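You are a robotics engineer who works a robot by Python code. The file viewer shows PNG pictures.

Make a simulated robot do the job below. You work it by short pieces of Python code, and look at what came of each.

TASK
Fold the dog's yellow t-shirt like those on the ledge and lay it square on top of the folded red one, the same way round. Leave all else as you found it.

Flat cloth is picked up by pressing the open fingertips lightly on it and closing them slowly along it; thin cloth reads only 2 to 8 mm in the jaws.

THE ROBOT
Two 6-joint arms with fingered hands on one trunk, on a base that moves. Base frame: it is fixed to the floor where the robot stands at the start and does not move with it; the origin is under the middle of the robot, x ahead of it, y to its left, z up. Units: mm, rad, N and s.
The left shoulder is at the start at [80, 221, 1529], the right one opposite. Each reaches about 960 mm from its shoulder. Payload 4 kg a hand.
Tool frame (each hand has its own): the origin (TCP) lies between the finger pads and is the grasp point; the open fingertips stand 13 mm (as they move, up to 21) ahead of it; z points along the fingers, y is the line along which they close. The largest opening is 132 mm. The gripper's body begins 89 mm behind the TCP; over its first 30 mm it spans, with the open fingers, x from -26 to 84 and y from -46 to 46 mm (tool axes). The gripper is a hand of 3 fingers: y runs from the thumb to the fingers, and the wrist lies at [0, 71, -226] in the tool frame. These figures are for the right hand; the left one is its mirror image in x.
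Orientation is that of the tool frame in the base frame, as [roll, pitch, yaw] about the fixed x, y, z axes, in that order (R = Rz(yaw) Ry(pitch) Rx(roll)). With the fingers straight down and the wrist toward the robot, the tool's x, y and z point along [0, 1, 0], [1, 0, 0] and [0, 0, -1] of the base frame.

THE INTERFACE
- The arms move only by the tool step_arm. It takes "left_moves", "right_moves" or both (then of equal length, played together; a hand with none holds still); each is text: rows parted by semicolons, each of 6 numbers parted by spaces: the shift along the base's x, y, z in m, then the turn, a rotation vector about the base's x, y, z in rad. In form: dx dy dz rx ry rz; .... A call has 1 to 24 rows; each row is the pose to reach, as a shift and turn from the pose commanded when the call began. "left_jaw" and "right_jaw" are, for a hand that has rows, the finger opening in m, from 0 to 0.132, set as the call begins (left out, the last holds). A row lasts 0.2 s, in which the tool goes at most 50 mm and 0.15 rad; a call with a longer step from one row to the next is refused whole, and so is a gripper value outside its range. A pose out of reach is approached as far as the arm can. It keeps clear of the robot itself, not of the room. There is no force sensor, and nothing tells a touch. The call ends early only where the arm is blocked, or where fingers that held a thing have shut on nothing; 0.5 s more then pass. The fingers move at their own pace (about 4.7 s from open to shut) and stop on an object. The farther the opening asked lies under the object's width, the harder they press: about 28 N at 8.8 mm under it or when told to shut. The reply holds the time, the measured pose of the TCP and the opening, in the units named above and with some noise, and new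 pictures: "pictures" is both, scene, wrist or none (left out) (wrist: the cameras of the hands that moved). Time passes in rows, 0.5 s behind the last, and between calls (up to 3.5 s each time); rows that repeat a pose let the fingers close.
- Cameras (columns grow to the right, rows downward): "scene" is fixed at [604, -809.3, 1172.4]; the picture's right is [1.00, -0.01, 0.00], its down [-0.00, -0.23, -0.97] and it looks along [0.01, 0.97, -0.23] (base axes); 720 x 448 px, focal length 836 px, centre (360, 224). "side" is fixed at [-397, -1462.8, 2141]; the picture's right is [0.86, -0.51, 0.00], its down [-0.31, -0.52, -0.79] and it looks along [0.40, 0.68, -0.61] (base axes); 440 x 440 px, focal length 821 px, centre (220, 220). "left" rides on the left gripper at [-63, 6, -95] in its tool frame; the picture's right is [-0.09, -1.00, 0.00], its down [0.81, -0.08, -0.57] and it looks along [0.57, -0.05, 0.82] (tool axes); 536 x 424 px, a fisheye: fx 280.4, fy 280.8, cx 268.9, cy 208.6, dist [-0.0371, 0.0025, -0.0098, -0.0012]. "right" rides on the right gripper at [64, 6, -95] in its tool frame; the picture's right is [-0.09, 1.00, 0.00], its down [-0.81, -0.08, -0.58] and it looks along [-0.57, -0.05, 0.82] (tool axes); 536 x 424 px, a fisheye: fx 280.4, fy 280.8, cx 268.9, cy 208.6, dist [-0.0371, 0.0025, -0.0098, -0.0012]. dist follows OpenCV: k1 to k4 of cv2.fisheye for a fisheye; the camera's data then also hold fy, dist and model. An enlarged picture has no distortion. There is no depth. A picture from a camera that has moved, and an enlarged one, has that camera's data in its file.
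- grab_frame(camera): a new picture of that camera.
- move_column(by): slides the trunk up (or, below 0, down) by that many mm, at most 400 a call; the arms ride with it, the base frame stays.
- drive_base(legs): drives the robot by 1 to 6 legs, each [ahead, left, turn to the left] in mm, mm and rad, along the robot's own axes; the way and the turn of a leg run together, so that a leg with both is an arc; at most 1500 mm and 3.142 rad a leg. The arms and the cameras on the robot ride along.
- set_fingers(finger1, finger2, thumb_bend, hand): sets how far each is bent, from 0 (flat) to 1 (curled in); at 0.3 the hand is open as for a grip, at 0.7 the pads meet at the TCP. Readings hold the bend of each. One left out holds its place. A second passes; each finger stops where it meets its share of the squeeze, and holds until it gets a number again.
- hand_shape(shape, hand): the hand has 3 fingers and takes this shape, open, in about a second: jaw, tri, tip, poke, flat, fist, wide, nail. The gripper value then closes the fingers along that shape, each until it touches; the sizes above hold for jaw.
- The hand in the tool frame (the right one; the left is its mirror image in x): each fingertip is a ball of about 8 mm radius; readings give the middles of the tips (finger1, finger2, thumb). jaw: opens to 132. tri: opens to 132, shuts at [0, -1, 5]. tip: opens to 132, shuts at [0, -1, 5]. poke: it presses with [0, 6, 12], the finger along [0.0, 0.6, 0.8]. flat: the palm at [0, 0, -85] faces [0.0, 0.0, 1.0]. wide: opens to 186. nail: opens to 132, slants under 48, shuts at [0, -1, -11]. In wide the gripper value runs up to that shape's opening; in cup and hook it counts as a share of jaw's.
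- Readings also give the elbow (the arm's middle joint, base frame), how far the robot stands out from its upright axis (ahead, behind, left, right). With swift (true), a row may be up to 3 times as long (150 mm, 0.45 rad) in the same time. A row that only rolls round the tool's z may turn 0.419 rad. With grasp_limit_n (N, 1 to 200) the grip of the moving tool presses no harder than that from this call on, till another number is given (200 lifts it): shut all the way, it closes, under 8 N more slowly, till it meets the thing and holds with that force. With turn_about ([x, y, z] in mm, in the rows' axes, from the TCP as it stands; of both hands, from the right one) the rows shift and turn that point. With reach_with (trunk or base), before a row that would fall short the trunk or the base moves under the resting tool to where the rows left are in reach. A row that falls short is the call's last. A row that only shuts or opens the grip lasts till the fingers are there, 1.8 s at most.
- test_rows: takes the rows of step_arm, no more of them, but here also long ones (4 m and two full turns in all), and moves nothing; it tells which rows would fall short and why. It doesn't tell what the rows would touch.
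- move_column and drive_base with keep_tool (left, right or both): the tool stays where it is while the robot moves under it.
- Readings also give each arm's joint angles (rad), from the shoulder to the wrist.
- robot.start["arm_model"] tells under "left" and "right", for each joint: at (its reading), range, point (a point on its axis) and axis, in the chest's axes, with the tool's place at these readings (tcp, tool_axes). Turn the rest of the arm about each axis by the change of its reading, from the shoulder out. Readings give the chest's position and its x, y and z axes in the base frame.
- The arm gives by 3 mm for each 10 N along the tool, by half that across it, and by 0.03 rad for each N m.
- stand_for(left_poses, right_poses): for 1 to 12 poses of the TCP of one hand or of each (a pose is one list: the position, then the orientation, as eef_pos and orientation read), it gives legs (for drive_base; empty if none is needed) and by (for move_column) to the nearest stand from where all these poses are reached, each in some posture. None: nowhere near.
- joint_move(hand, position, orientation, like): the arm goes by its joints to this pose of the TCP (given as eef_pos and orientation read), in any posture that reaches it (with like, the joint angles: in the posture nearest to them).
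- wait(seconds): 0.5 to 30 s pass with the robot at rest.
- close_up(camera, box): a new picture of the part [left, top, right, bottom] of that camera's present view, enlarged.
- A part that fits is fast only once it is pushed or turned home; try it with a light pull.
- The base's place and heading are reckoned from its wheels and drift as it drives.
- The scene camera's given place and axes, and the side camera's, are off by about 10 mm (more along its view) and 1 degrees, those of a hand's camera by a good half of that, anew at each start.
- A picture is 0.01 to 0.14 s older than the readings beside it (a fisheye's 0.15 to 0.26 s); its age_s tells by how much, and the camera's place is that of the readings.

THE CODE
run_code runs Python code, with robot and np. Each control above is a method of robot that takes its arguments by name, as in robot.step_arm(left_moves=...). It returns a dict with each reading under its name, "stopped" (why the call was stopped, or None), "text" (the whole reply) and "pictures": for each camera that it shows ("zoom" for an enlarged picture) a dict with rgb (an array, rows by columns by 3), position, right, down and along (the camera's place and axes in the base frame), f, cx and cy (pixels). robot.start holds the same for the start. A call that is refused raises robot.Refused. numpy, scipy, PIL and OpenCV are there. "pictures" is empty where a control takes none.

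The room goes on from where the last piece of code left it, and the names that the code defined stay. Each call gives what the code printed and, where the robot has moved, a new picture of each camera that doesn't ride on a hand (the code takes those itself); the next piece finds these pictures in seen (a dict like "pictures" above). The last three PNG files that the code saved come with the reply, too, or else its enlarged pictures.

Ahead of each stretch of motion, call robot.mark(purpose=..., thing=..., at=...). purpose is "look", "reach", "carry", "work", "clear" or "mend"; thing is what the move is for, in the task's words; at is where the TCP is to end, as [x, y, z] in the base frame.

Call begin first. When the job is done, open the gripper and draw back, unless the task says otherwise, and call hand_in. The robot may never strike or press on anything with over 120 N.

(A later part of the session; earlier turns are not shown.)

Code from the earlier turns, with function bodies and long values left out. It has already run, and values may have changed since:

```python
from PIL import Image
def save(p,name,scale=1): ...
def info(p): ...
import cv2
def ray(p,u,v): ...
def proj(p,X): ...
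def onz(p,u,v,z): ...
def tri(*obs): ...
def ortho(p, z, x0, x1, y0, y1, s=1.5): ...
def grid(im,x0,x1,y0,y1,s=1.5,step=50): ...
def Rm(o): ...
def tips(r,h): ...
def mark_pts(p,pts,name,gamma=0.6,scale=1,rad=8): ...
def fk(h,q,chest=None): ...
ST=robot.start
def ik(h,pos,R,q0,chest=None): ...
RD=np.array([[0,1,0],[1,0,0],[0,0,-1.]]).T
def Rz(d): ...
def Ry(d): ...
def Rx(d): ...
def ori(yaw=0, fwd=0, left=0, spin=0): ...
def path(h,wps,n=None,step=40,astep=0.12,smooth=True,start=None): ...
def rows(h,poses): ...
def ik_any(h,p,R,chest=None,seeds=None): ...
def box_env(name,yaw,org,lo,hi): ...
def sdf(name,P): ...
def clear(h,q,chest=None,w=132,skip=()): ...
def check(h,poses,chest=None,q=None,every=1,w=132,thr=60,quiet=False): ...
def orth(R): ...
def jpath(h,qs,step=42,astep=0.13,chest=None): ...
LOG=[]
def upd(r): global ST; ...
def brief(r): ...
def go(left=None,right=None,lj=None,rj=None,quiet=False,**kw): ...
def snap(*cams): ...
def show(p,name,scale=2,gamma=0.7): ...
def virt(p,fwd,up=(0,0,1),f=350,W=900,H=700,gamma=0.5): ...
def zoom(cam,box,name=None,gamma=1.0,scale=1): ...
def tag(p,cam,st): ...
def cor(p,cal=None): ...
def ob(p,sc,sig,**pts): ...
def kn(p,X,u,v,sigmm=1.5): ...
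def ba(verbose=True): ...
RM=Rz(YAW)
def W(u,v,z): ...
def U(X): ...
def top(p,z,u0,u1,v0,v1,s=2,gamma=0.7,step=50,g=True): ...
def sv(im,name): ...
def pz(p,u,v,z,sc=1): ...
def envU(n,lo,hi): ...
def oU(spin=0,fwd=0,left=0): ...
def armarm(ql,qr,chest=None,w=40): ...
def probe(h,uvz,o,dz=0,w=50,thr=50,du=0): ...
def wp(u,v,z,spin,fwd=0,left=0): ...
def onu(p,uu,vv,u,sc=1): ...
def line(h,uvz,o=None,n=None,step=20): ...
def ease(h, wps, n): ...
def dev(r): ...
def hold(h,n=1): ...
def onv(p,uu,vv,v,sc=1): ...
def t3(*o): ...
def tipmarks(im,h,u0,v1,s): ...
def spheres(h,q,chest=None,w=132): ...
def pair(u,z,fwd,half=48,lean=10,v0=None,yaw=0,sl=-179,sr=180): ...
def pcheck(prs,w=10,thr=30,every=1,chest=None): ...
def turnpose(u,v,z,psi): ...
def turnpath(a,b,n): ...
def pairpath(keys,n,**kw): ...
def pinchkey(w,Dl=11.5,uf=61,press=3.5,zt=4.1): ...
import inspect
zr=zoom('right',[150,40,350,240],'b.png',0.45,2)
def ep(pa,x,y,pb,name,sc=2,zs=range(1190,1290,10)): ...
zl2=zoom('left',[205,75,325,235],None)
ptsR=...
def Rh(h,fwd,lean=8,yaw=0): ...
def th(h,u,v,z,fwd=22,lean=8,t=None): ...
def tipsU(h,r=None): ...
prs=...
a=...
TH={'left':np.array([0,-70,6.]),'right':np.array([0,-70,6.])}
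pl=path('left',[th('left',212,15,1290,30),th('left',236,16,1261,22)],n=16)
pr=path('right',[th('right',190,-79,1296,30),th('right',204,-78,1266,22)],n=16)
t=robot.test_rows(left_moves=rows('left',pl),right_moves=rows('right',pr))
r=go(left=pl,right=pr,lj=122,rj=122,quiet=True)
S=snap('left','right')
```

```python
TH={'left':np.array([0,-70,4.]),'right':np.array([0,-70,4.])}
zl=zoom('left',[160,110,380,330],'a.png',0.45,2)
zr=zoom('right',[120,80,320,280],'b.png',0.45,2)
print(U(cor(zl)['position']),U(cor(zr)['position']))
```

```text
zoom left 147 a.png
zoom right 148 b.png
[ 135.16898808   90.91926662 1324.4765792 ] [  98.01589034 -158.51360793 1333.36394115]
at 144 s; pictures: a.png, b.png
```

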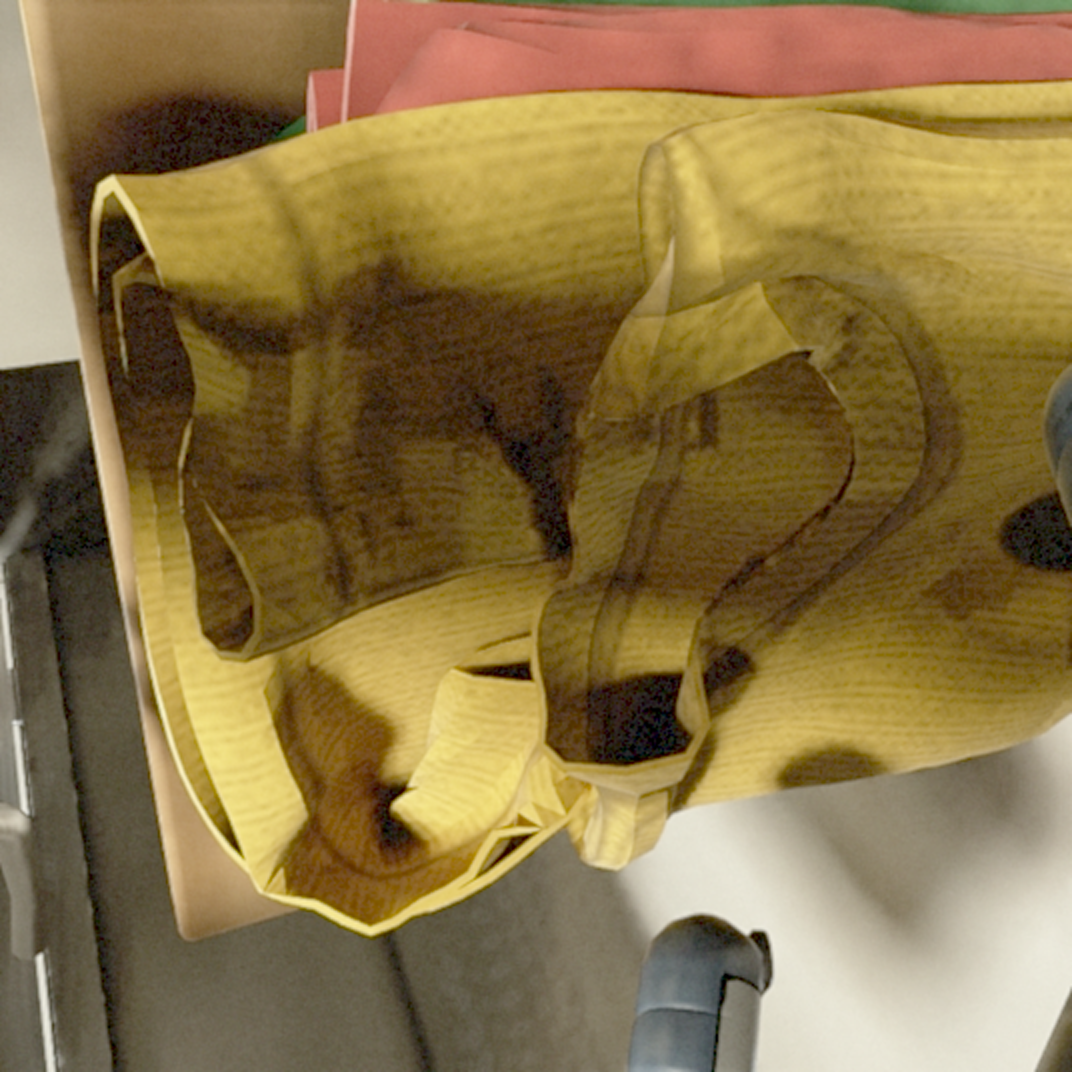

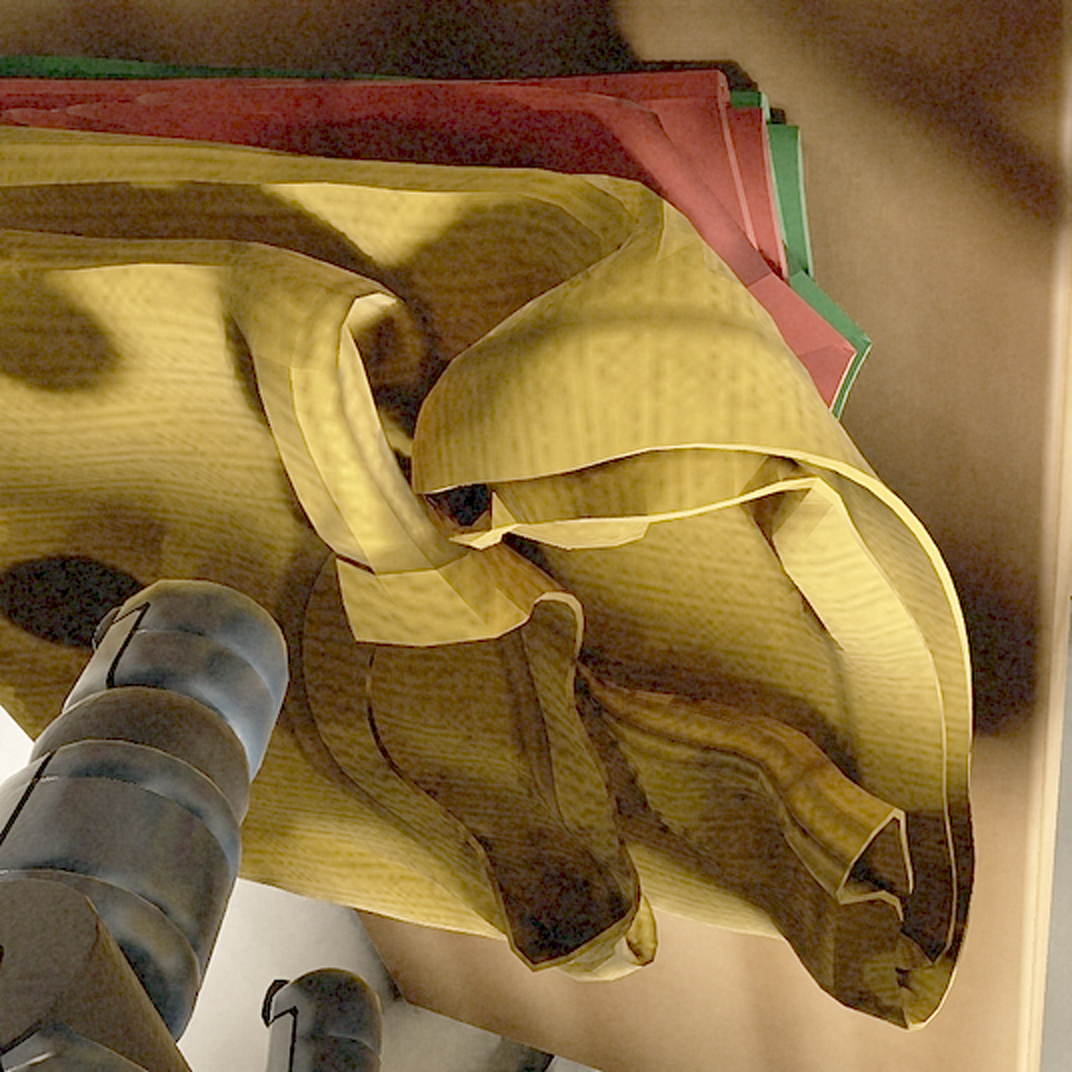

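```python
L0,R0p=LOG[141],LOG[142]
Q={'A':[(R0p,503,475),(zr,422,495)],'colRc':[(R0p,442,520),(zr,340,560)],'colRi':[(R0p,443,582),(zr,357,640)],'F':[(R0p,490,322),(zr,375,295)],'D':[(R0p,515,515),(zr,450,542)],'J':[(R0p,735,500),(zr,815,480),(zl,262,890)],'B':[(R0p,690,265),(zr,645,185)],
'flapseam':[(R0p,667,552),(zr,645,540),(zl,455,670)],'colLtip':[(L0,598,405),(zl,762,283)],'colLi':[(L0,627,447),(zl,810,352)],'shL':[(L0,515,320),(zl,660,142)],'hemL':[(L0,208,375),(zl,110,178)],'hemloop':[(L0,270,778),(zl,235,658)],'colLb':[(L0,493,528),(zl,590,420)],
'redcorner':[(R0p,788,188),(zr,720,72)],'redtip':[(R0p,840,428),(zr,857,352)],'greentip':[(R0p,886,437),(zr,872,342)]}
for k,o in Q.items(): print(k,t3(*[(p,x,y,2) for p,x,y in o]))
for nm,(x,y) in dict(hemmid=(970,700),hemr=(940,560),hemtop=(700,445)).items(): print(nm,[pz(zr,x,y,z,2).tolist() for z in (1210,1220,1230,1245)])
for nm,(x,y) in dict(hem1=(95,260),hem2=(125,500),hem3=(160,700),hem4=(220,840),hemtop=(372,935)).items(): print(nm,[pz(zl,x,y,z,2).tolist() for z in (1210,1220,1230,1245)])
```

```text
A (array([ 193.1,  -81.5, 1241.3]), [1.3, 1.3])
colRc (array([ 204.7,  -73.3, 1246.9]), [2.0, 2.0])
colRi (array([ 205.8,  -62. , 1248.8]), [2.0, 2.0])
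F (array([ 188.8, -106.1, 1241.6]), [1.4, 1.4])
D (array([ 191.5,  -75.2, 1241.4]), [1.4, 1.4])
J (array([ 146.6,  -85.8, 1233.5]), [1.8, 1.2, 1.0])
B (array([ 167.8, -110.5, 1220.6]), [0.9, 0.9])
flapseam (array([ 180.5,  -61.5, 1218.1]), [1.0, 1.1, 0.1])
colLtip (array([ 201.3,   23.2, 1241. ]), [1.4, 1.4])
colLi (array([ 207. ,   16.4, 1244.7]), [1.1, 1.1])
shL (array([ 193.3,   33.1, 1228.5]), [1.4, 1.4])
hemL (array([ 140.1,   30.6, 1221. ]), [1.0, 1.0])
hemloop (array([ 145.9,  -32. , 1229.7]), [0.5, 0.5])
colLb (array([ 186.7,    4.1, 1236. ]), [0.8, 0.8])
redcorner (array([ 168.6, -114.9, 1198.6]), [0.5, 0.5])
redtip (array([ 151.9,  -85.6, 1205.8]), [0.9, 0.9])
greentip (array([ 157.7,  -76.3, 1186.5]), [1.0, 1.0])
hemmid [[137.0, -36.7, 1210.0], [133.8, -46.5, 1220.0], [130.7, -56.4, 1230.0], [125.9, -71.2, 1245.0]]
hemr [[140.7, -60.6, 1210.0], [137.2, -68.6, 1220.0], [133.8, -76.5, 1230.0], [128.6, -88.4, 1245.0]]
hemtop [[173.2, -73.3, 1210.0], [167.1, -80.3, 1220.0], [161.0, -87.2, 1230.0], [151.9, -97.5, 1245.0]]
hem1 [[137.7, 16.0, 1210.0], [137.5, 22.5, 1220.0], [137.3, 29.1, 1230.0], [136.9, 38.9, 1245.0]]
hem2 [[136.4, -19.9, 1210.0], [136.3, -10.2, 1220.0], [136.2, -0.5, 1230.0], [136.0, 14.0, 1245.0]]
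hem3 [[136.3, -62.7, 1210.0], [136.2, -49.3, 1220.0], [136.1, -35.9, 1230.0], [136.0, -15.7, 1245.0]]
hem4 [[142.1, -107.3, 1210.0], [141.5, -89.9, 1220.0], [140.9, -72.6, 1230.0], [140.0, -46.7, 1245.0]]
hemtop [[171.0, -163.4, 1210.0], [167.8, -141.2, 1220.0], [164.7, -119.0, 1230.0], [160.0, -85.7, 1245.0]]
at 144 s; pictures: none, as the robot has not moved
```

```python
ref_scene=zoom('scene',[420,0,680,60])
kl=[(229,17,1256),(222,18,1246),(219,18,1237),(217,18,1232),(212,18,1232),(205,18,1232),(198,18,1232),(193,18,1232)]
kr=[(214,-81,1264),(221,-83,1252),(222,-84,1239),(220,-84,1232),(215,-84,1232),(208,-84,1232),(201,-84,1232),(196,-84,1232)]
pl=[th('left',*k) for k in kl]; pr=[th('right',*k) for k in kr]
robot.mark(purpose='mend',thing="yellow t-shirt's top half, drawn even with its hem",at=[float(x) for x in th('right',168,-84,1231)[0]])
r=go(left=pl,right=pr,quiet=True); dev(r); print(tipsU('left'),tipsU('right'))
zl=zoom('left',[170,70,460,330],'a.png',0.45,2)
zr=zoom('right',[50,60,330,320],'b.png',0.45,2)
zs=zoom('scene',[420,0,680,60])
Image.fromarray(np.vstack([(255*(np.asarray(p['rgb'])/255.)**0.5).astype('uint8')[:200] for p in (ref_scene,zs)])).save('c.png')
```

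```text
zoom scene 149 None
left U [ 126.8   17.7 1208.9] dev [ 0.3  0.3 -0.7] w 121.5 [[-12.0, 69.5, 6.0], [11.8, 69.3, 5.4], [-0.6, -70.1, 3.9]] [0.33, 0.33, 0.33]
right U [ 128.8  -84.1 1209.9] dev [-0.7  0.5  0.4] w 121.8 [[11.7, 69.0, 5.8], [-11.1, 70.0, 4.3], [0.0, -69.7, 4.0]] [0.33, 0.33, 0.33]
[[65.0, 27.4, 1175.9], [64.1, 3.9, 1179.8], [193.4, 19.1, 1231.3]] [[67.7, -94.9, 1177.1], [65.0, -72.5, 1181.1], [194.9, -83.6, 1232.4]]
zoom left 150 a.png
zoom right 151 b.png
zoom scene 152 None
at 150 s; pictures: scene, side, a.png, b.png, c.png
```

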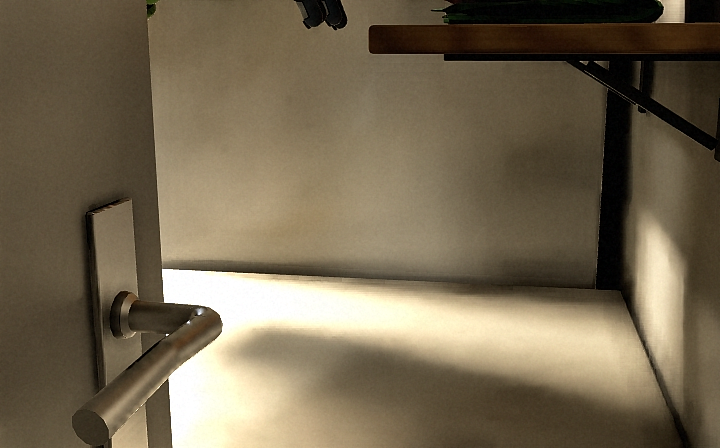

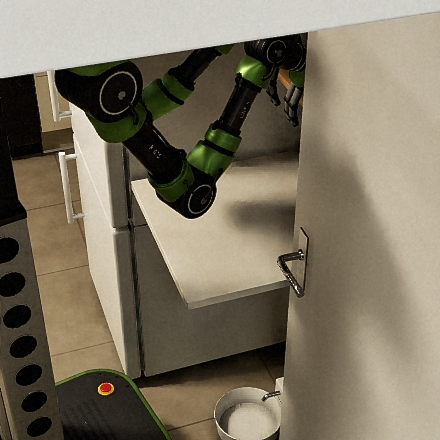

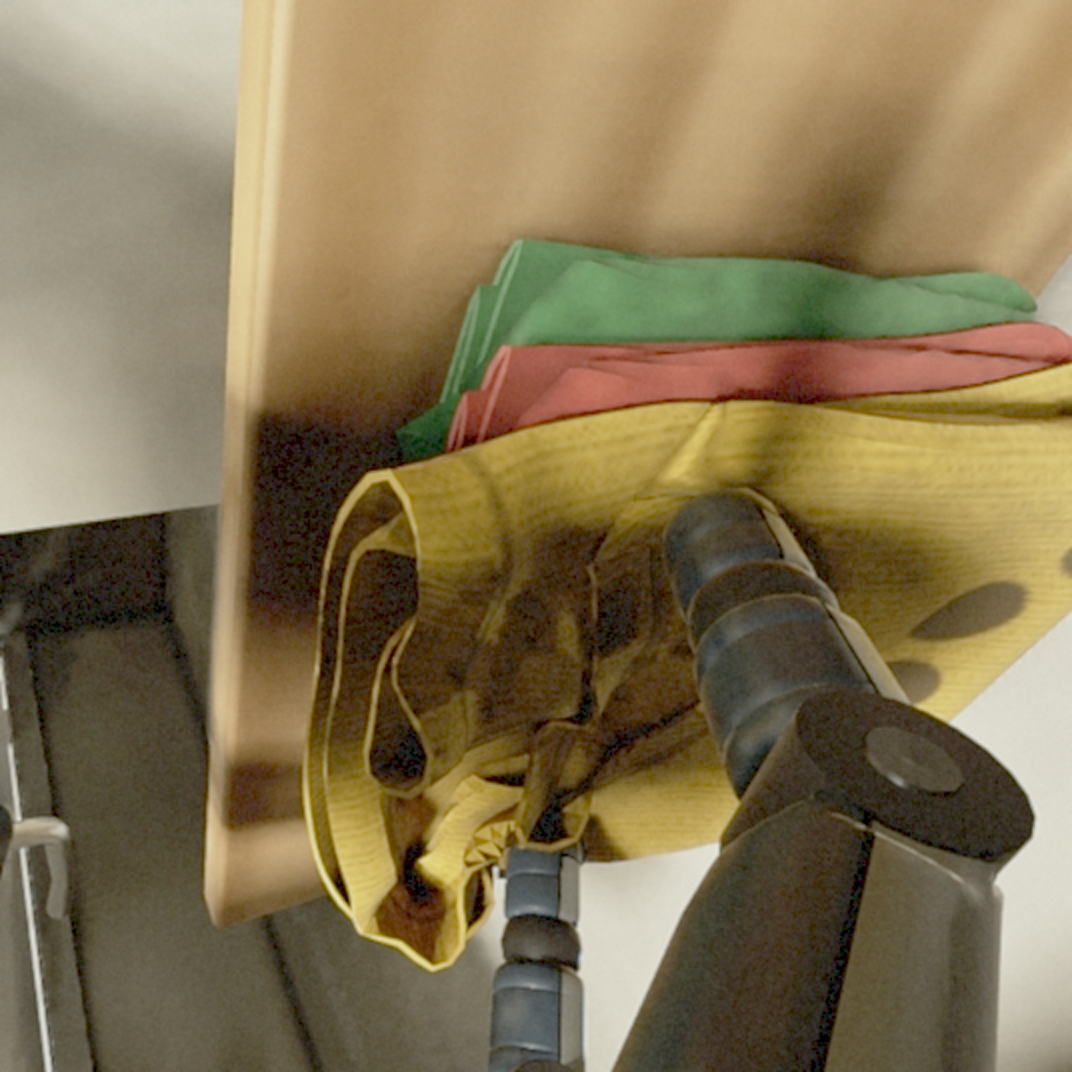

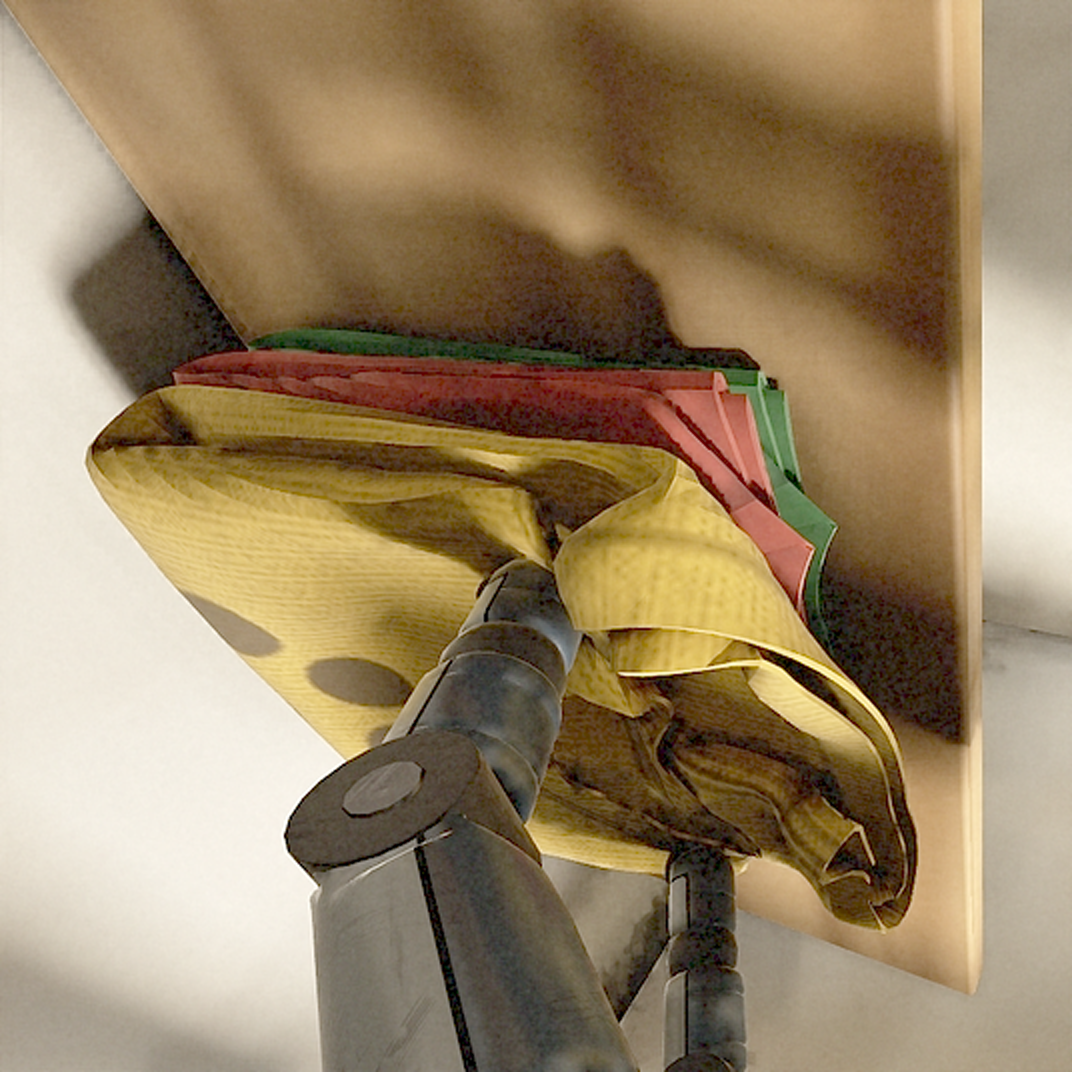

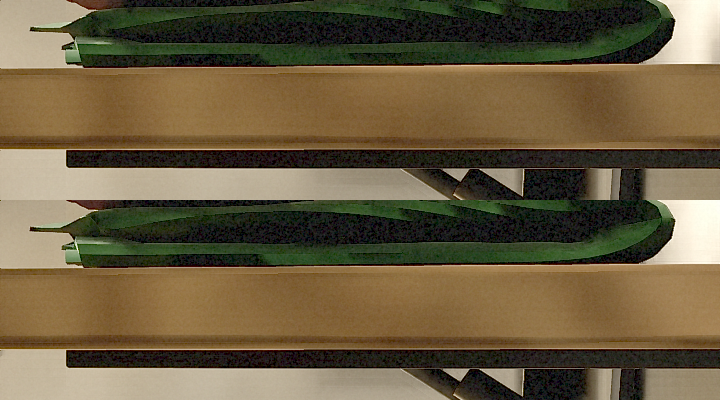

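```python
print('toe2',[pz(zl,970,610,z,2).tolist() for z in (1230,1235,1240)])
print('toe3',[pz(zr,358,680,z,2).tolist() for z in (1230,1235,1240)], t3((zl,900,682,2),(zr,358,680,2)))
print('hemL',pz(zl,378,472,1221,2),'loop',pz(zl,402,795,1229,2),t3((zl,402,795,2),(zr,860,825,2)),t3((zl,378,472,2),(zr,885,930,2)))
print('shL',[pz(zl,718,403,z,2).tolist() for z in (1220,1228)])
print('fold R',[onv(zr,86,458,v,2).tolist() for v in (-104,-109)],'red',[onv(zr,175,378,v,2).tolist() for v in (-109,)])
print('A',t3((zl,493,895,2),(zr,578,630,2)),'J',t3((zl,357,935,2),(zr,765,660,2)))
im1=top(zl,1230,110,340,-160,80,s=2.2,gamma=0.45); im2=top(zr,1230,110,340,-160,80,s=2.2,gamma=0.45)
sv(np.hstack([im1,im2]),'c.png')
```

```text
toe2 [[303.4, -28.3, 1230.0], [286.9, -18.8, 1235.0], [270.3, -9.3, 1240.0]]
toe3 [[298.1, -29.3, 1230.0], [282.7, -39.2, 1235.0], [267.4, -49.2, 1240.0]] (array([ 280.8,  -40.6, 1236.2]), [0.5, 0.5])
hemL [ 135.   34. 1221.] loop [ 149.   -38.6 1229. ] (array([ 142.8,  -30.9, 1230.6]), [3.6, 3.6]) (array([ 139.7,   32.5, 1221.5]), [4.3, 4.3])
shL [[191.9, 37.0, 1220.0], [181.1, 43.0, 1228.0]]
fold R [[306.7, -104.0, 1237.5], [288.8, -109.0, 1242.5]] red [[314.7, -109.0, 1210.6]]
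A (array([ 180. ,  -86.8, 1237.3]), [1.0, 1.0]) J (array([ 144.8,  -86.9, 1235. ]), [0.6, 0.6])
at 150 s; pictures: c.png
```

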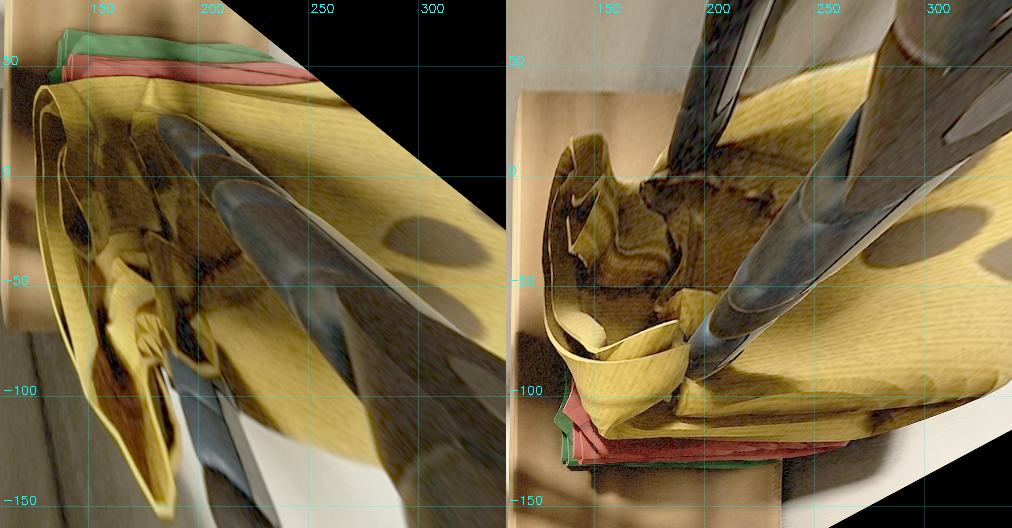

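```python
kr=[(189,-82,1232),(180,-79,1231),(170,-78,1230),(160,-79,1229),(151,-81,1228),(145,-83,1228)]
pr=[th('right',*k) for k in kr]
robot.mark(purpose='mend',thing="yellow t-shirt's raised hem corner",at=[float(x) for x in pr[-1][0]])
r=go(right=pr,quiet=True); print(tipsU('left'),tipsU('right'))
zl=zoom('left',[200,120,420,340],'a.png',0.42,2)
zr=zoom('right',[20,70,270,320],'b.png',0.45,2)
```

```text
[[64.9, 27.4, 1176.1], [64.0, 3.9, 1180.0], [193.3, 18.8, 1231.5]] [[16.3, -93.7, 1173.3], [13.7, -71.3, 1177.3], [143.6, -82.4, 1228.6]]
zoom left 153 a.png
zoom right 154 b.png
at 152 s; pictures: scene, side, a.png, b.png
```

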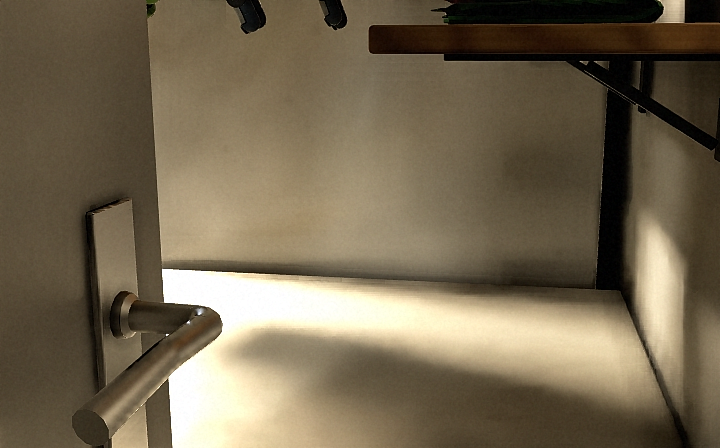

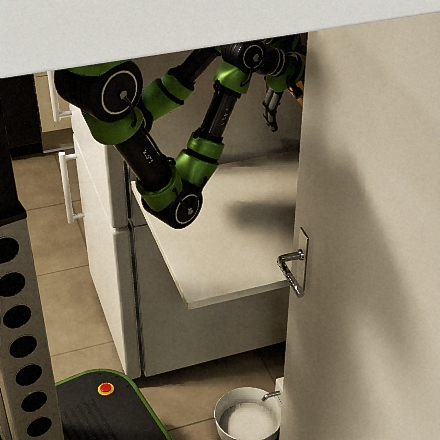

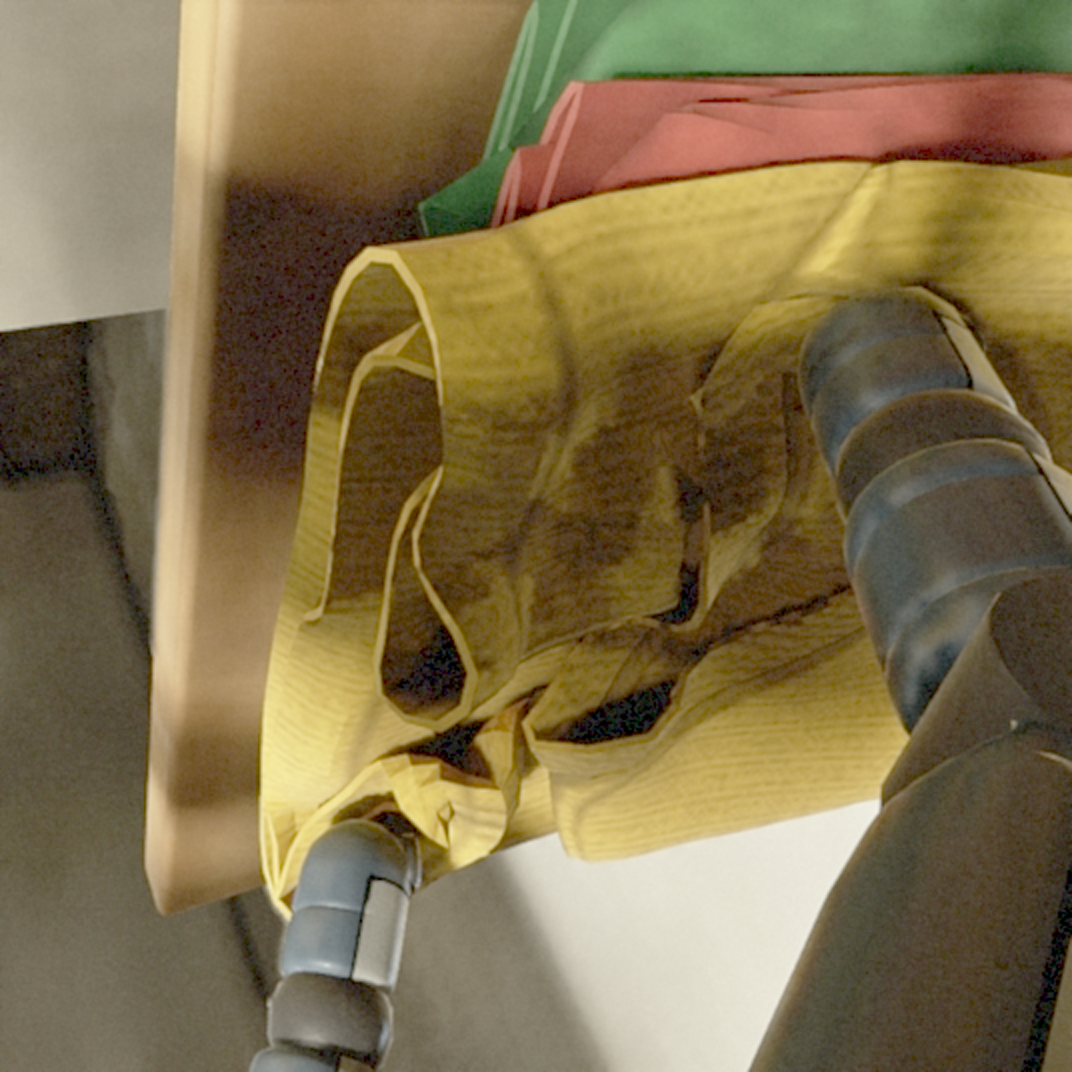

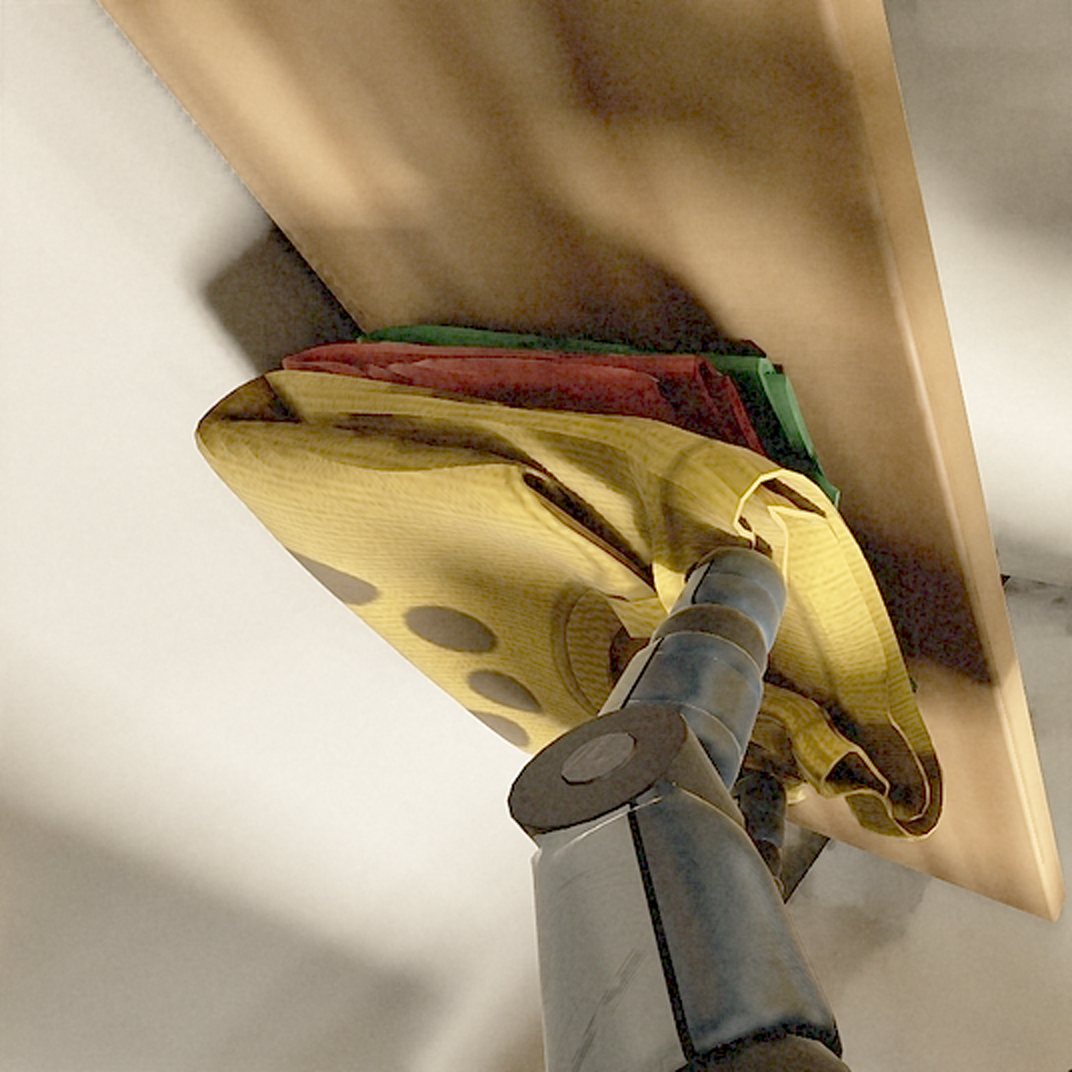

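```python
print('flap top',t3((zl,503,830,2),(zr,668,610,2)))
for nm,(x,y) in dict(f1=(505,830),f2=(455,865),f3=(400,760),f4=(520,705),colRtip=(525,722),colR2=(545,760),shR=(575,857),colLtip=(697,398),band=(700,620),hemc=(270,900),hemmid=(265,720)).items(): print(nm,[pz(zl,x,y,z,2).tolist() for z in (1215,1225,1235,1245)])
for nm,(x,y) in dict(shR=(522,470),shRi=(655,590),colR=(612,597),flap=(668,612),corner=(780,472),corner2=(735,525),hemmid=(890,640)).items(): print(nm,[pz(zr,x,y,z,2).tolist() for z in (1215,1225,1235,1245)])
print(t3((zl,575,857,2),(zr,520,465,2)), t3((zl,545,765,2),(zr,657,597,2)))
```

```text
flap top (array([ 167.9,  -73.8, 1232.2]), [0.1, 0.1])
f1 [[189.9, -121.2, 1215.0], [177.6, -94.1, 1225.0], [165.2, -66.9, 1235.0], [152.8, -39.8, 1245.0]]
f2 [[180.4, -130.7, 1215.0], [169.3, -102.3, 1225.0], [158.1, -74.0, 1235.0], [146.9, -45.7, 1245.0]]
f3 [[158.1, -76.1, 1215.0], [149.8, -54.7, 1225.0], [141.4, -33.3, 1235.0], [133.1, -11.9, 1245.0]]
f4 [[179.5, -69.4, 1215.0], [168.5, -48.9, 1225.0], [157.4, -28.3, 1235.0], [146.4, -7.7, 1245.0]]
colRtip [[182.4, -76.2, 1215.0], [171.0, -54.8, 1225.0], [159.6, -33.4, 1235.0], [148.1, -12.0, 1245.0]]
colR2 [[191.6, -94.2, 1215.0], [179.1, -70.5, 1225.0], [166.5, -46.8, 1235.0], [153.9, -23.1, 1245.0]]
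shR [[216.1, -150.9, 1215.0], [200.4, -120.0, 1225.0], [184.7, -89.1, 1235.0], [169.0, -58.2, 1245.0]]
colLtip [[187.5, -0.0, 1215.0], [175.4, 11.7, 1225.0], [163.4, 23.5, 1235.0], [151.3, 35.2, 1245.0]]
band [[212.4, -58.2, 1215.0], [197.2, -39.0, 1225.0], [182.0, -19.9, 1235.0], [166.8, -0.8, 1245.0]]
hemc [[138.3, -116.5, 1215.0], [132.5, -89.9, 1225.0], [126.7, -63.4, 1235.0], [120.9, -36.9, 1245.0]]
hemmid [[131.9, -50.8, 1215.0], [126.9, -32.6, 1225.0], [121.9, -14.4, 1235.0], [116.9, 3.8, 1245.0]]
shR [[223.1, -91.3, 1215.0], [199.8, -100.4, 1225.0], [176.5, -109.4, 1235.0], [153.2, -118.5, 1245.0]]
shRi [[203.0, -56.7, 1215.0], [182.2, -70.2, 1225.0], [161.5, -83.6, 1235.0], [140.7, -97.0, 1245.0]]
colR [[226.6, -48.5, 1215.0], [202.8, -62.9, 1225.0], [179.1, -77.4, 1235.0], [155.4, -91.9, 1245.0]]
flap [[204.1, -48.2, 1215.0], [183.2, -62.7, 1225.0], [162.3, -77.2, 1235.0], [141.4, -91.7, 1245.0]]
corner [[136.2, -102.4, 1215.0], [123.9, -110.0, 1225.0], [111.6, -117.7, 1235.0], [99.3, -125.3, 1245.0]]
corner2 [[156.9, -86.4, 1215.0], [142.0, -96.1, 1225.0], [127.0, -105.8, 1235.0], [112.1, -115.4, 1245.0]]
hemmid [[125.6, -59.7, 1215.0], [114.7, -72.7, 1225.0], [103.7, -85.8, 1235.0], [92.7, -98.8, 1245.0]]
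(array([ 192.2, -104.5, 1229.1]), [1.0, 1.0]) (array([ 178.8,  -70.3, 1226.5]), [0.7, 0.7])
at 152 s; pictures: none, as the robot has not moved
```

```python
def fg(h,u,v,z,fwd=35,w=30,lean=8):
    R=Rh(h,fwd,lean); return (W(u,v,z)-R@np.array([0,8+w/2,5.]),R)
def tc(h,u,v,z,fwd,lean=8): return (W(u,v,z),Rh(h,fwd,lean))
def trace(poses,w0,w1,every=2):
    for i,(p,R) in enumerate(poses):
        w=w0+np.sign(w1-w0)*min(abs(w1-w0),28*0.2*(i+1))
        if i%every==0 or i==len(poses)-1: print(i,round(w),'F',U(p+R@np.array([0,8+w/2,5.])).round(),'T',U(p+R@np.array([0,-9-w/2,4.])).round())
VL,VR=14,-80
pl=path('left',[tc('left',128,17,1228,24),tc('left',146,16,1256,29),tc('left',170,15,1268,34),fg('left',163,VL,1246)],n=18)
pr=path('right',[tc('right',80,-80,1226,24),tc('right',120,-79,1258,29),tc('right',166,-80,1269,34),fg('right',165,VR,1246)],n=18)
trace(pl,122,30); trace(pr,122,30)
pcheck(list(zip(pl,pr)),w=60,every=3,thr=35)
t=robot.test_rows(left_moves=rows('left',pl),right_moves=rows('right',pr)); print(t['text'][:60])
```

```text
0 116 F [  67.   15. 1185.] T [ 190.   18. 1237.]
2 105 F [  74.   15. 1196.] T [ 186.   18. 1246.]
4 94 F [  82.   15. 1207.] T [ 182.   17. 1254.]
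6 83 F [  93.   15. 1217.] T [ 182.   17. 1263.]
8 72 F [ 105.   15. 1227.] T [ 183.   16. 1270.]
10 60 F [ 118.   15. 1235.] T [ 185.   16. 1274.]
12 49 F [ 132.   14. 1243.] T [ 188.   15. 1278.]
14 38 F [ 146.   14. 1249.] T [ 191.   15. 1279.]
16 30 F [ 158.   14. 1249.] T [ 197.   15. 1277.]
17 30 F [ 163.   14. 1246.] T [ 201.   15. 1274.]
0 116 F [  19.  -81. 1183.] T [ 142.  -81. 1236.]
2 105 F [  27.  -79. 1198.] T [ 138.  -79. 1249.]
4 94 F [  41.  -79. 1211.] T [ 140.  -79. 1259.]
6 83 F [  60.  -79. 1222.] T [ 148.  -79. 1268.]
8 72 F [  80.  -78. 1231.] T [ 157.  -78. 1274.]
10 60 F [  99.  -78. 1238.] T [ 166.  -78. 1278.]
12 49 F [ 119.  -79. 1245.] T [ 175.  -79. 1280.]
14 38 F [ 140.  -79. 1250.] T [ 185.  -79. 1281.]
16 30 F [ 158.  -80. 1250.] T [ 196.  -80. 1277.]
17 30 F [ 165.  -80. 1246.] T [ 203.  -80. 1274.]
0 [ 127.   17. 1215.] [-0.42  0.57  1.85 -0.12 -1.33 -2.9 ] [-0.25  0.36  2.23 -0.28 -1.51 -2.83] (43, 'clip', 'clip') {'ledge': (32, 'finger'), 'pile': (3, 'finger')} {'pile': (23, 'finger')}
3 [ 128.   17. 1230.] [-0.43  0.58  1.87 -0.12 -1.33 -2.91] [-0.26  0.39  2.24 -0.3  -1.52 -2.84] (40, 'clip', 'clip') {'pile': (19, 'finger')} {'pile': (32, 'finger')}
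6 [ 135.   17. 1244.] [-0.43  0.59  1.87 -0.13 -1.31 -2.91] [-0.24  0.43  2.21 -0.29 -1.49 -2.86] (32, 'clip', 'clip') {'pile': (34, 'finger')} {}
9 [ 145.   16. 1255.] [-0.43  0.61  1.86 -0.13 -1.27 -2.91] [-0.23  0.46  2.17 -0.29 -1.43 -2.86] (26, 'clip', 'clip') {'pile': (27, 'finger')} {}
12 [ 157.   15. 1264.] [-0.42  0.62  1.85 -0.14 -1.22 -2.92] [-0.21  0.49  2.12 -0.28 -1.37 -2.87] (22, 'clip', 'clip') {'pile': (22, 'finger')} {'pile': (32, 'finger')}
15 [ 170.   15. 1268.] [-0.42  0.62  1.82 -0.14 -1.15 -2.92] [-0.2   0.5   2.07 -0.27 -1.29 -2.87] (20, 'clip', 'clip') {'pile': (20, 'finger')} {'pile': (21, 'finger')}
17 [ 179.   15. 1263.] [-0.42  0.62  1.79 -0.14 -1.11 -2.92] [-0.19  0.5   2.03 -0.27 -1.23 -2.86] (21, 'clip', 'clip') {'pile': (14, 'finger')} {'pile': (15, 'finger')}
every row is in reach
left fingertips at the last pose, as n
at 152 s; pictures: scene, side
```

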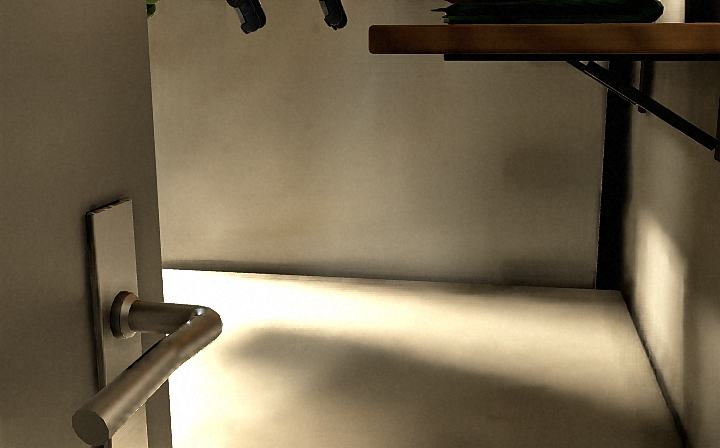

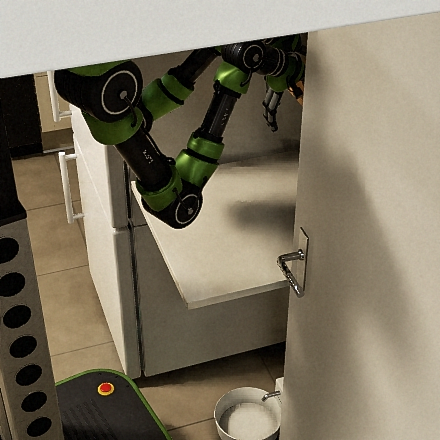

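```python
pl=path('left',[tc('left',128,17,1230,24),tc('left',142,16,1260,29),tc('left',168,15,1272,34),fg('left',163,VL,1247)],n=18)
pr=path('right',[tc('right',80,-78,1226,24),tc('right',118,-78,1260,29),tc('right',164,-80,1271,34),fg('right',165,VR,1247)],n=18)
robot.mark(purpose='mend',thing="yellow t-shirt's shoulders, to draw the top half even with the hem",at=[float(x) for x in fg('right',196,VR,1226)[0]])
r=go(left=pl,right=pr,lj=30,rj=30,quiet=True); dev(r); print(tipsU('left'),tipsU('right'))
zl=zoom('left',[130,60,400,330],'a.png',0.45,2)
zr=zoom('right',[130,60,400,330],'b.png',0.42,2)
```

```text
left U [ 179.9   15.  1262.9] dev [ 0.8 -0.3 -1.3] w 28.8 [[-12.1, 21.1, 5.0], [11.7, 22.2, 4.8], [-0.3, -23.9, 4.6]] [0.61, 0.61, 0.61]
right U [ 180.5  -80.1 1264.9] dev [-0.4  0.7  0.7] w 29.7 [[11.6, 23.0, 5.1], [-11.9, 22.2, 5.0], [0.0, -24.1, 4.1]] [0.61, 0.61, 0.61]
[[166.1, 25.9, 1245.4], [163.6, 2.4, 1247.8], [202.2, 15.0, 1272.7]] [[165.4, -90.9, 1246.3], [164.1, -67.7, 1249.5], [202.6, -79.5, 1275.3]]
zoom left 155 a.png
zoom right 156 b.png
at 156 s; pictures: scene, side, a.png, b.png
```

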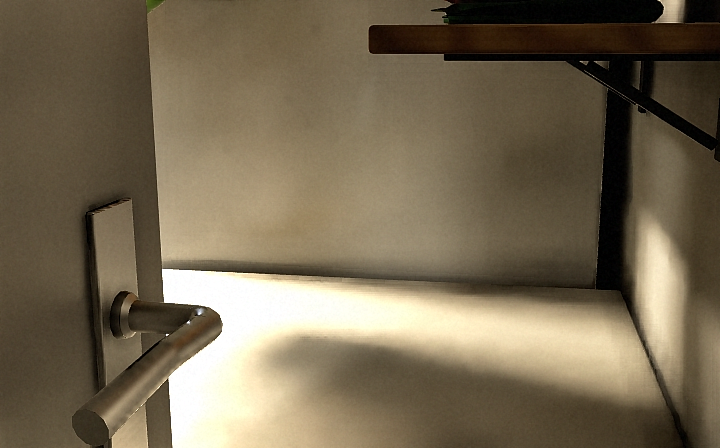

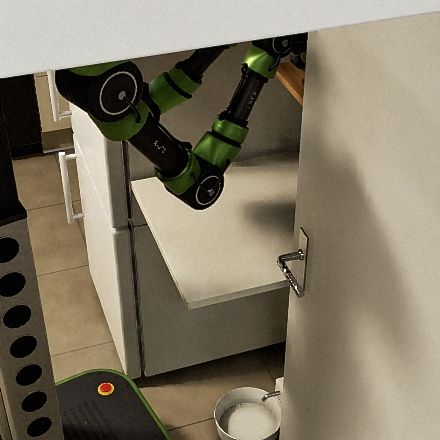

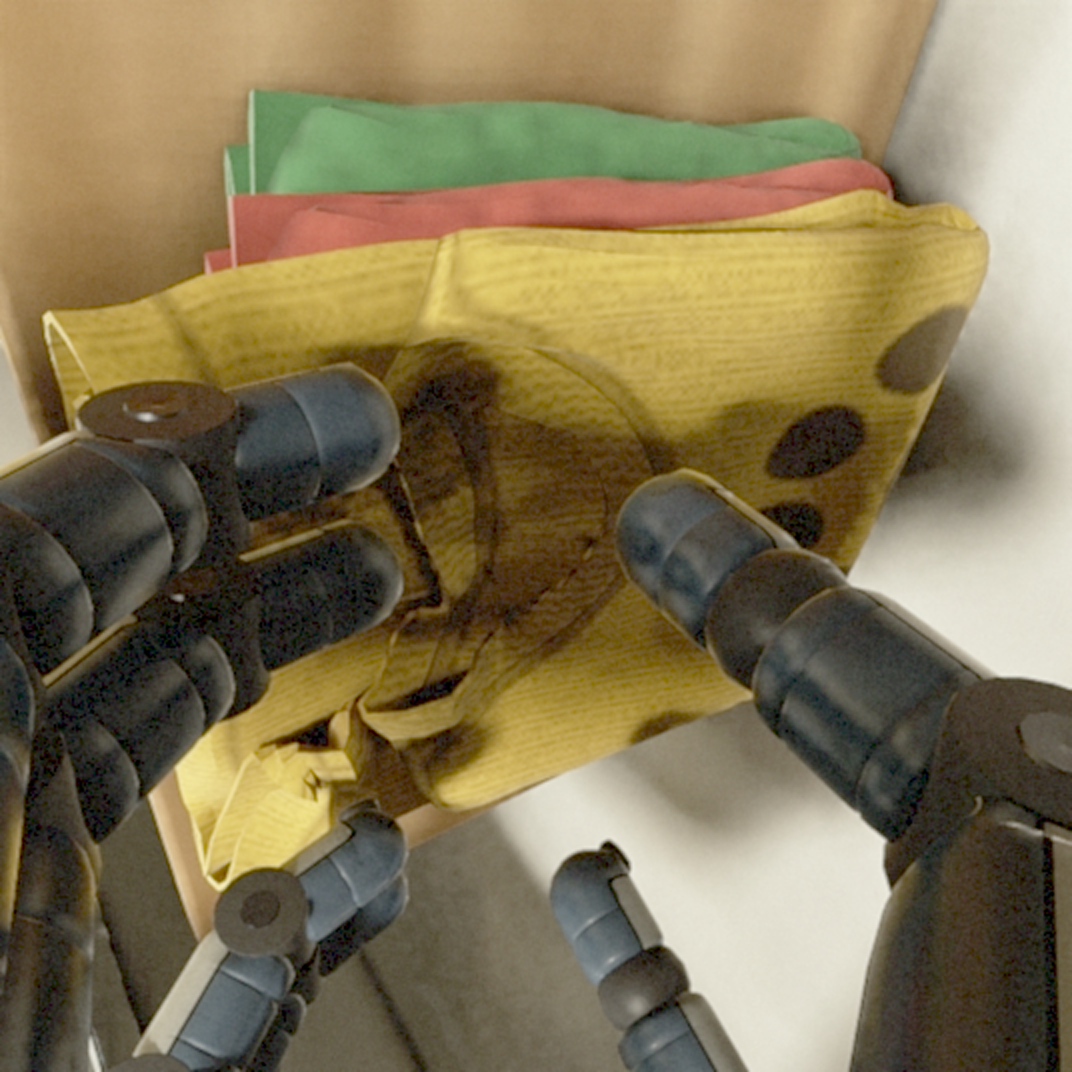

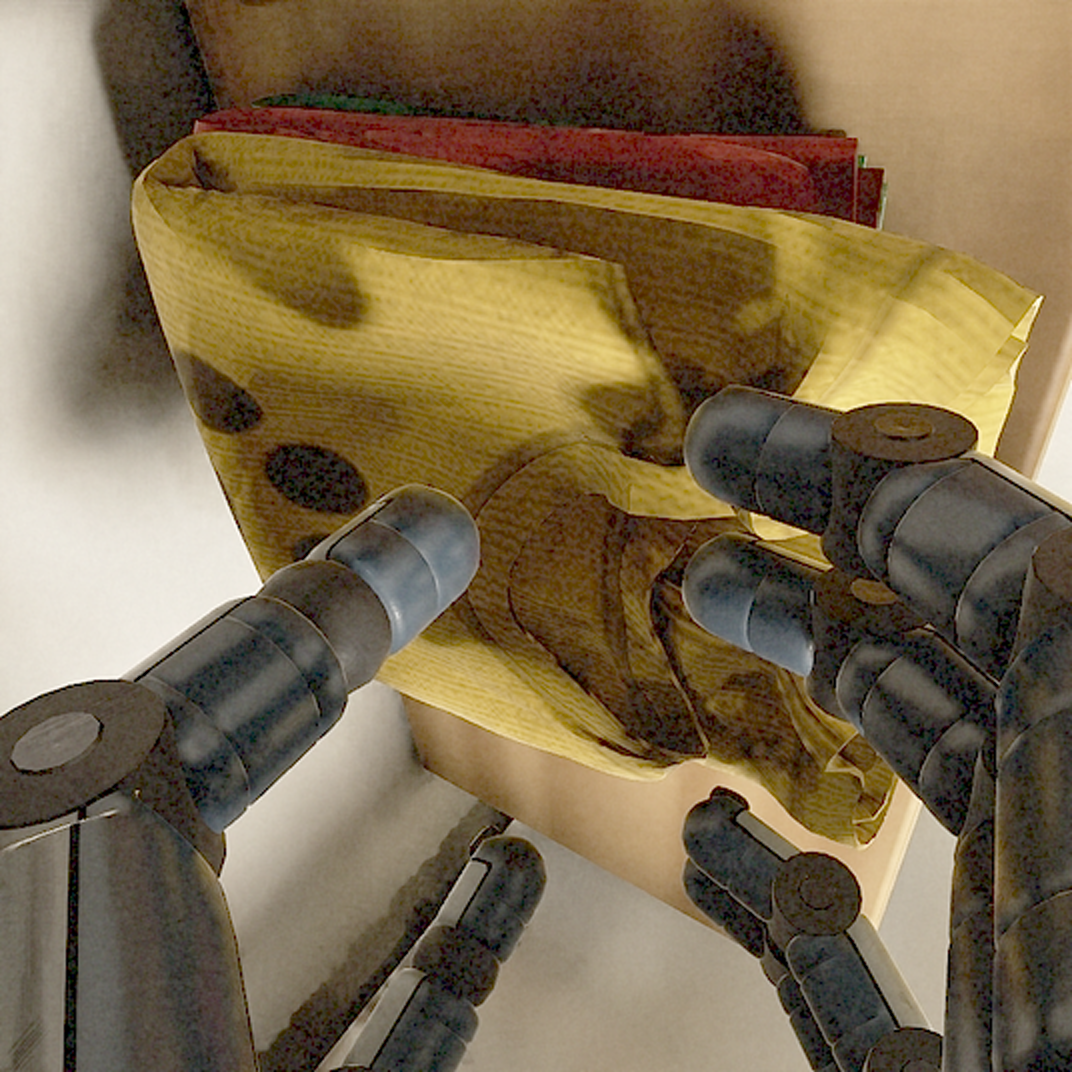

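```python
print('colRtip',t3((zl,360,705,2),(zr,735,517,2)))
print('colLtip',t3((zl,390,385,2),(zr,707,752,2)), t3((zl,397,462,2),(zr,690,700,2)))
print('band',t3((zl,440,600,2),(zr,652,590,2)))
print('shR',t3((zl,440,805,2),(zr,622,265,2)),'shL',t3((zl,447,238,2),(zr,655,778,2)))
print('neck',t3((zl,608,510,2),(zr,512,575,2)))
print('toe3',t3((zl,785,527,2),(zr,315,478,2)))
print('hemR',t3((zl,218,885,2),(zr,1040,297,2)),'hemL',t3((zl,48,315,2),(zr,865,843,2)))
im1=top(zl,1228,110,340,-160,80,s=2.2,gamma=0.45); im2=top(zr,1228,110,340,-160,80,s=2.2,gamma=0.42)
sv(np.hstack([im1,im2]),'c.png')
```

```text
colRtip (array([ 175.7,  -58. , 1223.1]), [1.7, 1.7])
colLtip (array([ 182.1,   16.1, 1222.8]), [0.5, 0.5]) (array([ 1.8540e+02, -2.0000e-01,  1.2219e+03]), [1.2, 1.2])
band (array([ 193. ,  -33.8, 1224.7]), [1.4, 1.4])
shR (array([ 193.9, -103.5, 1227.3]), [2.4, 2.4]) shL (array([ 194.9,   37.2, 1221.9]), [1.7, 1.7])
neck (array([ 231.1,  -23.1, 1226.2]), [0.5, 0.5])
toe3 (array([ 282.3,  -39.8, 1234.8]), [0.4, 0.4])
hemR (array([ 138.5, -104.6, 1219.2]), [0.4, 0.4]) hemL (array([ 140.7,   32.4, 1216.3]), [2.1, 2.1])
at 156 s; pictures: c.png
```

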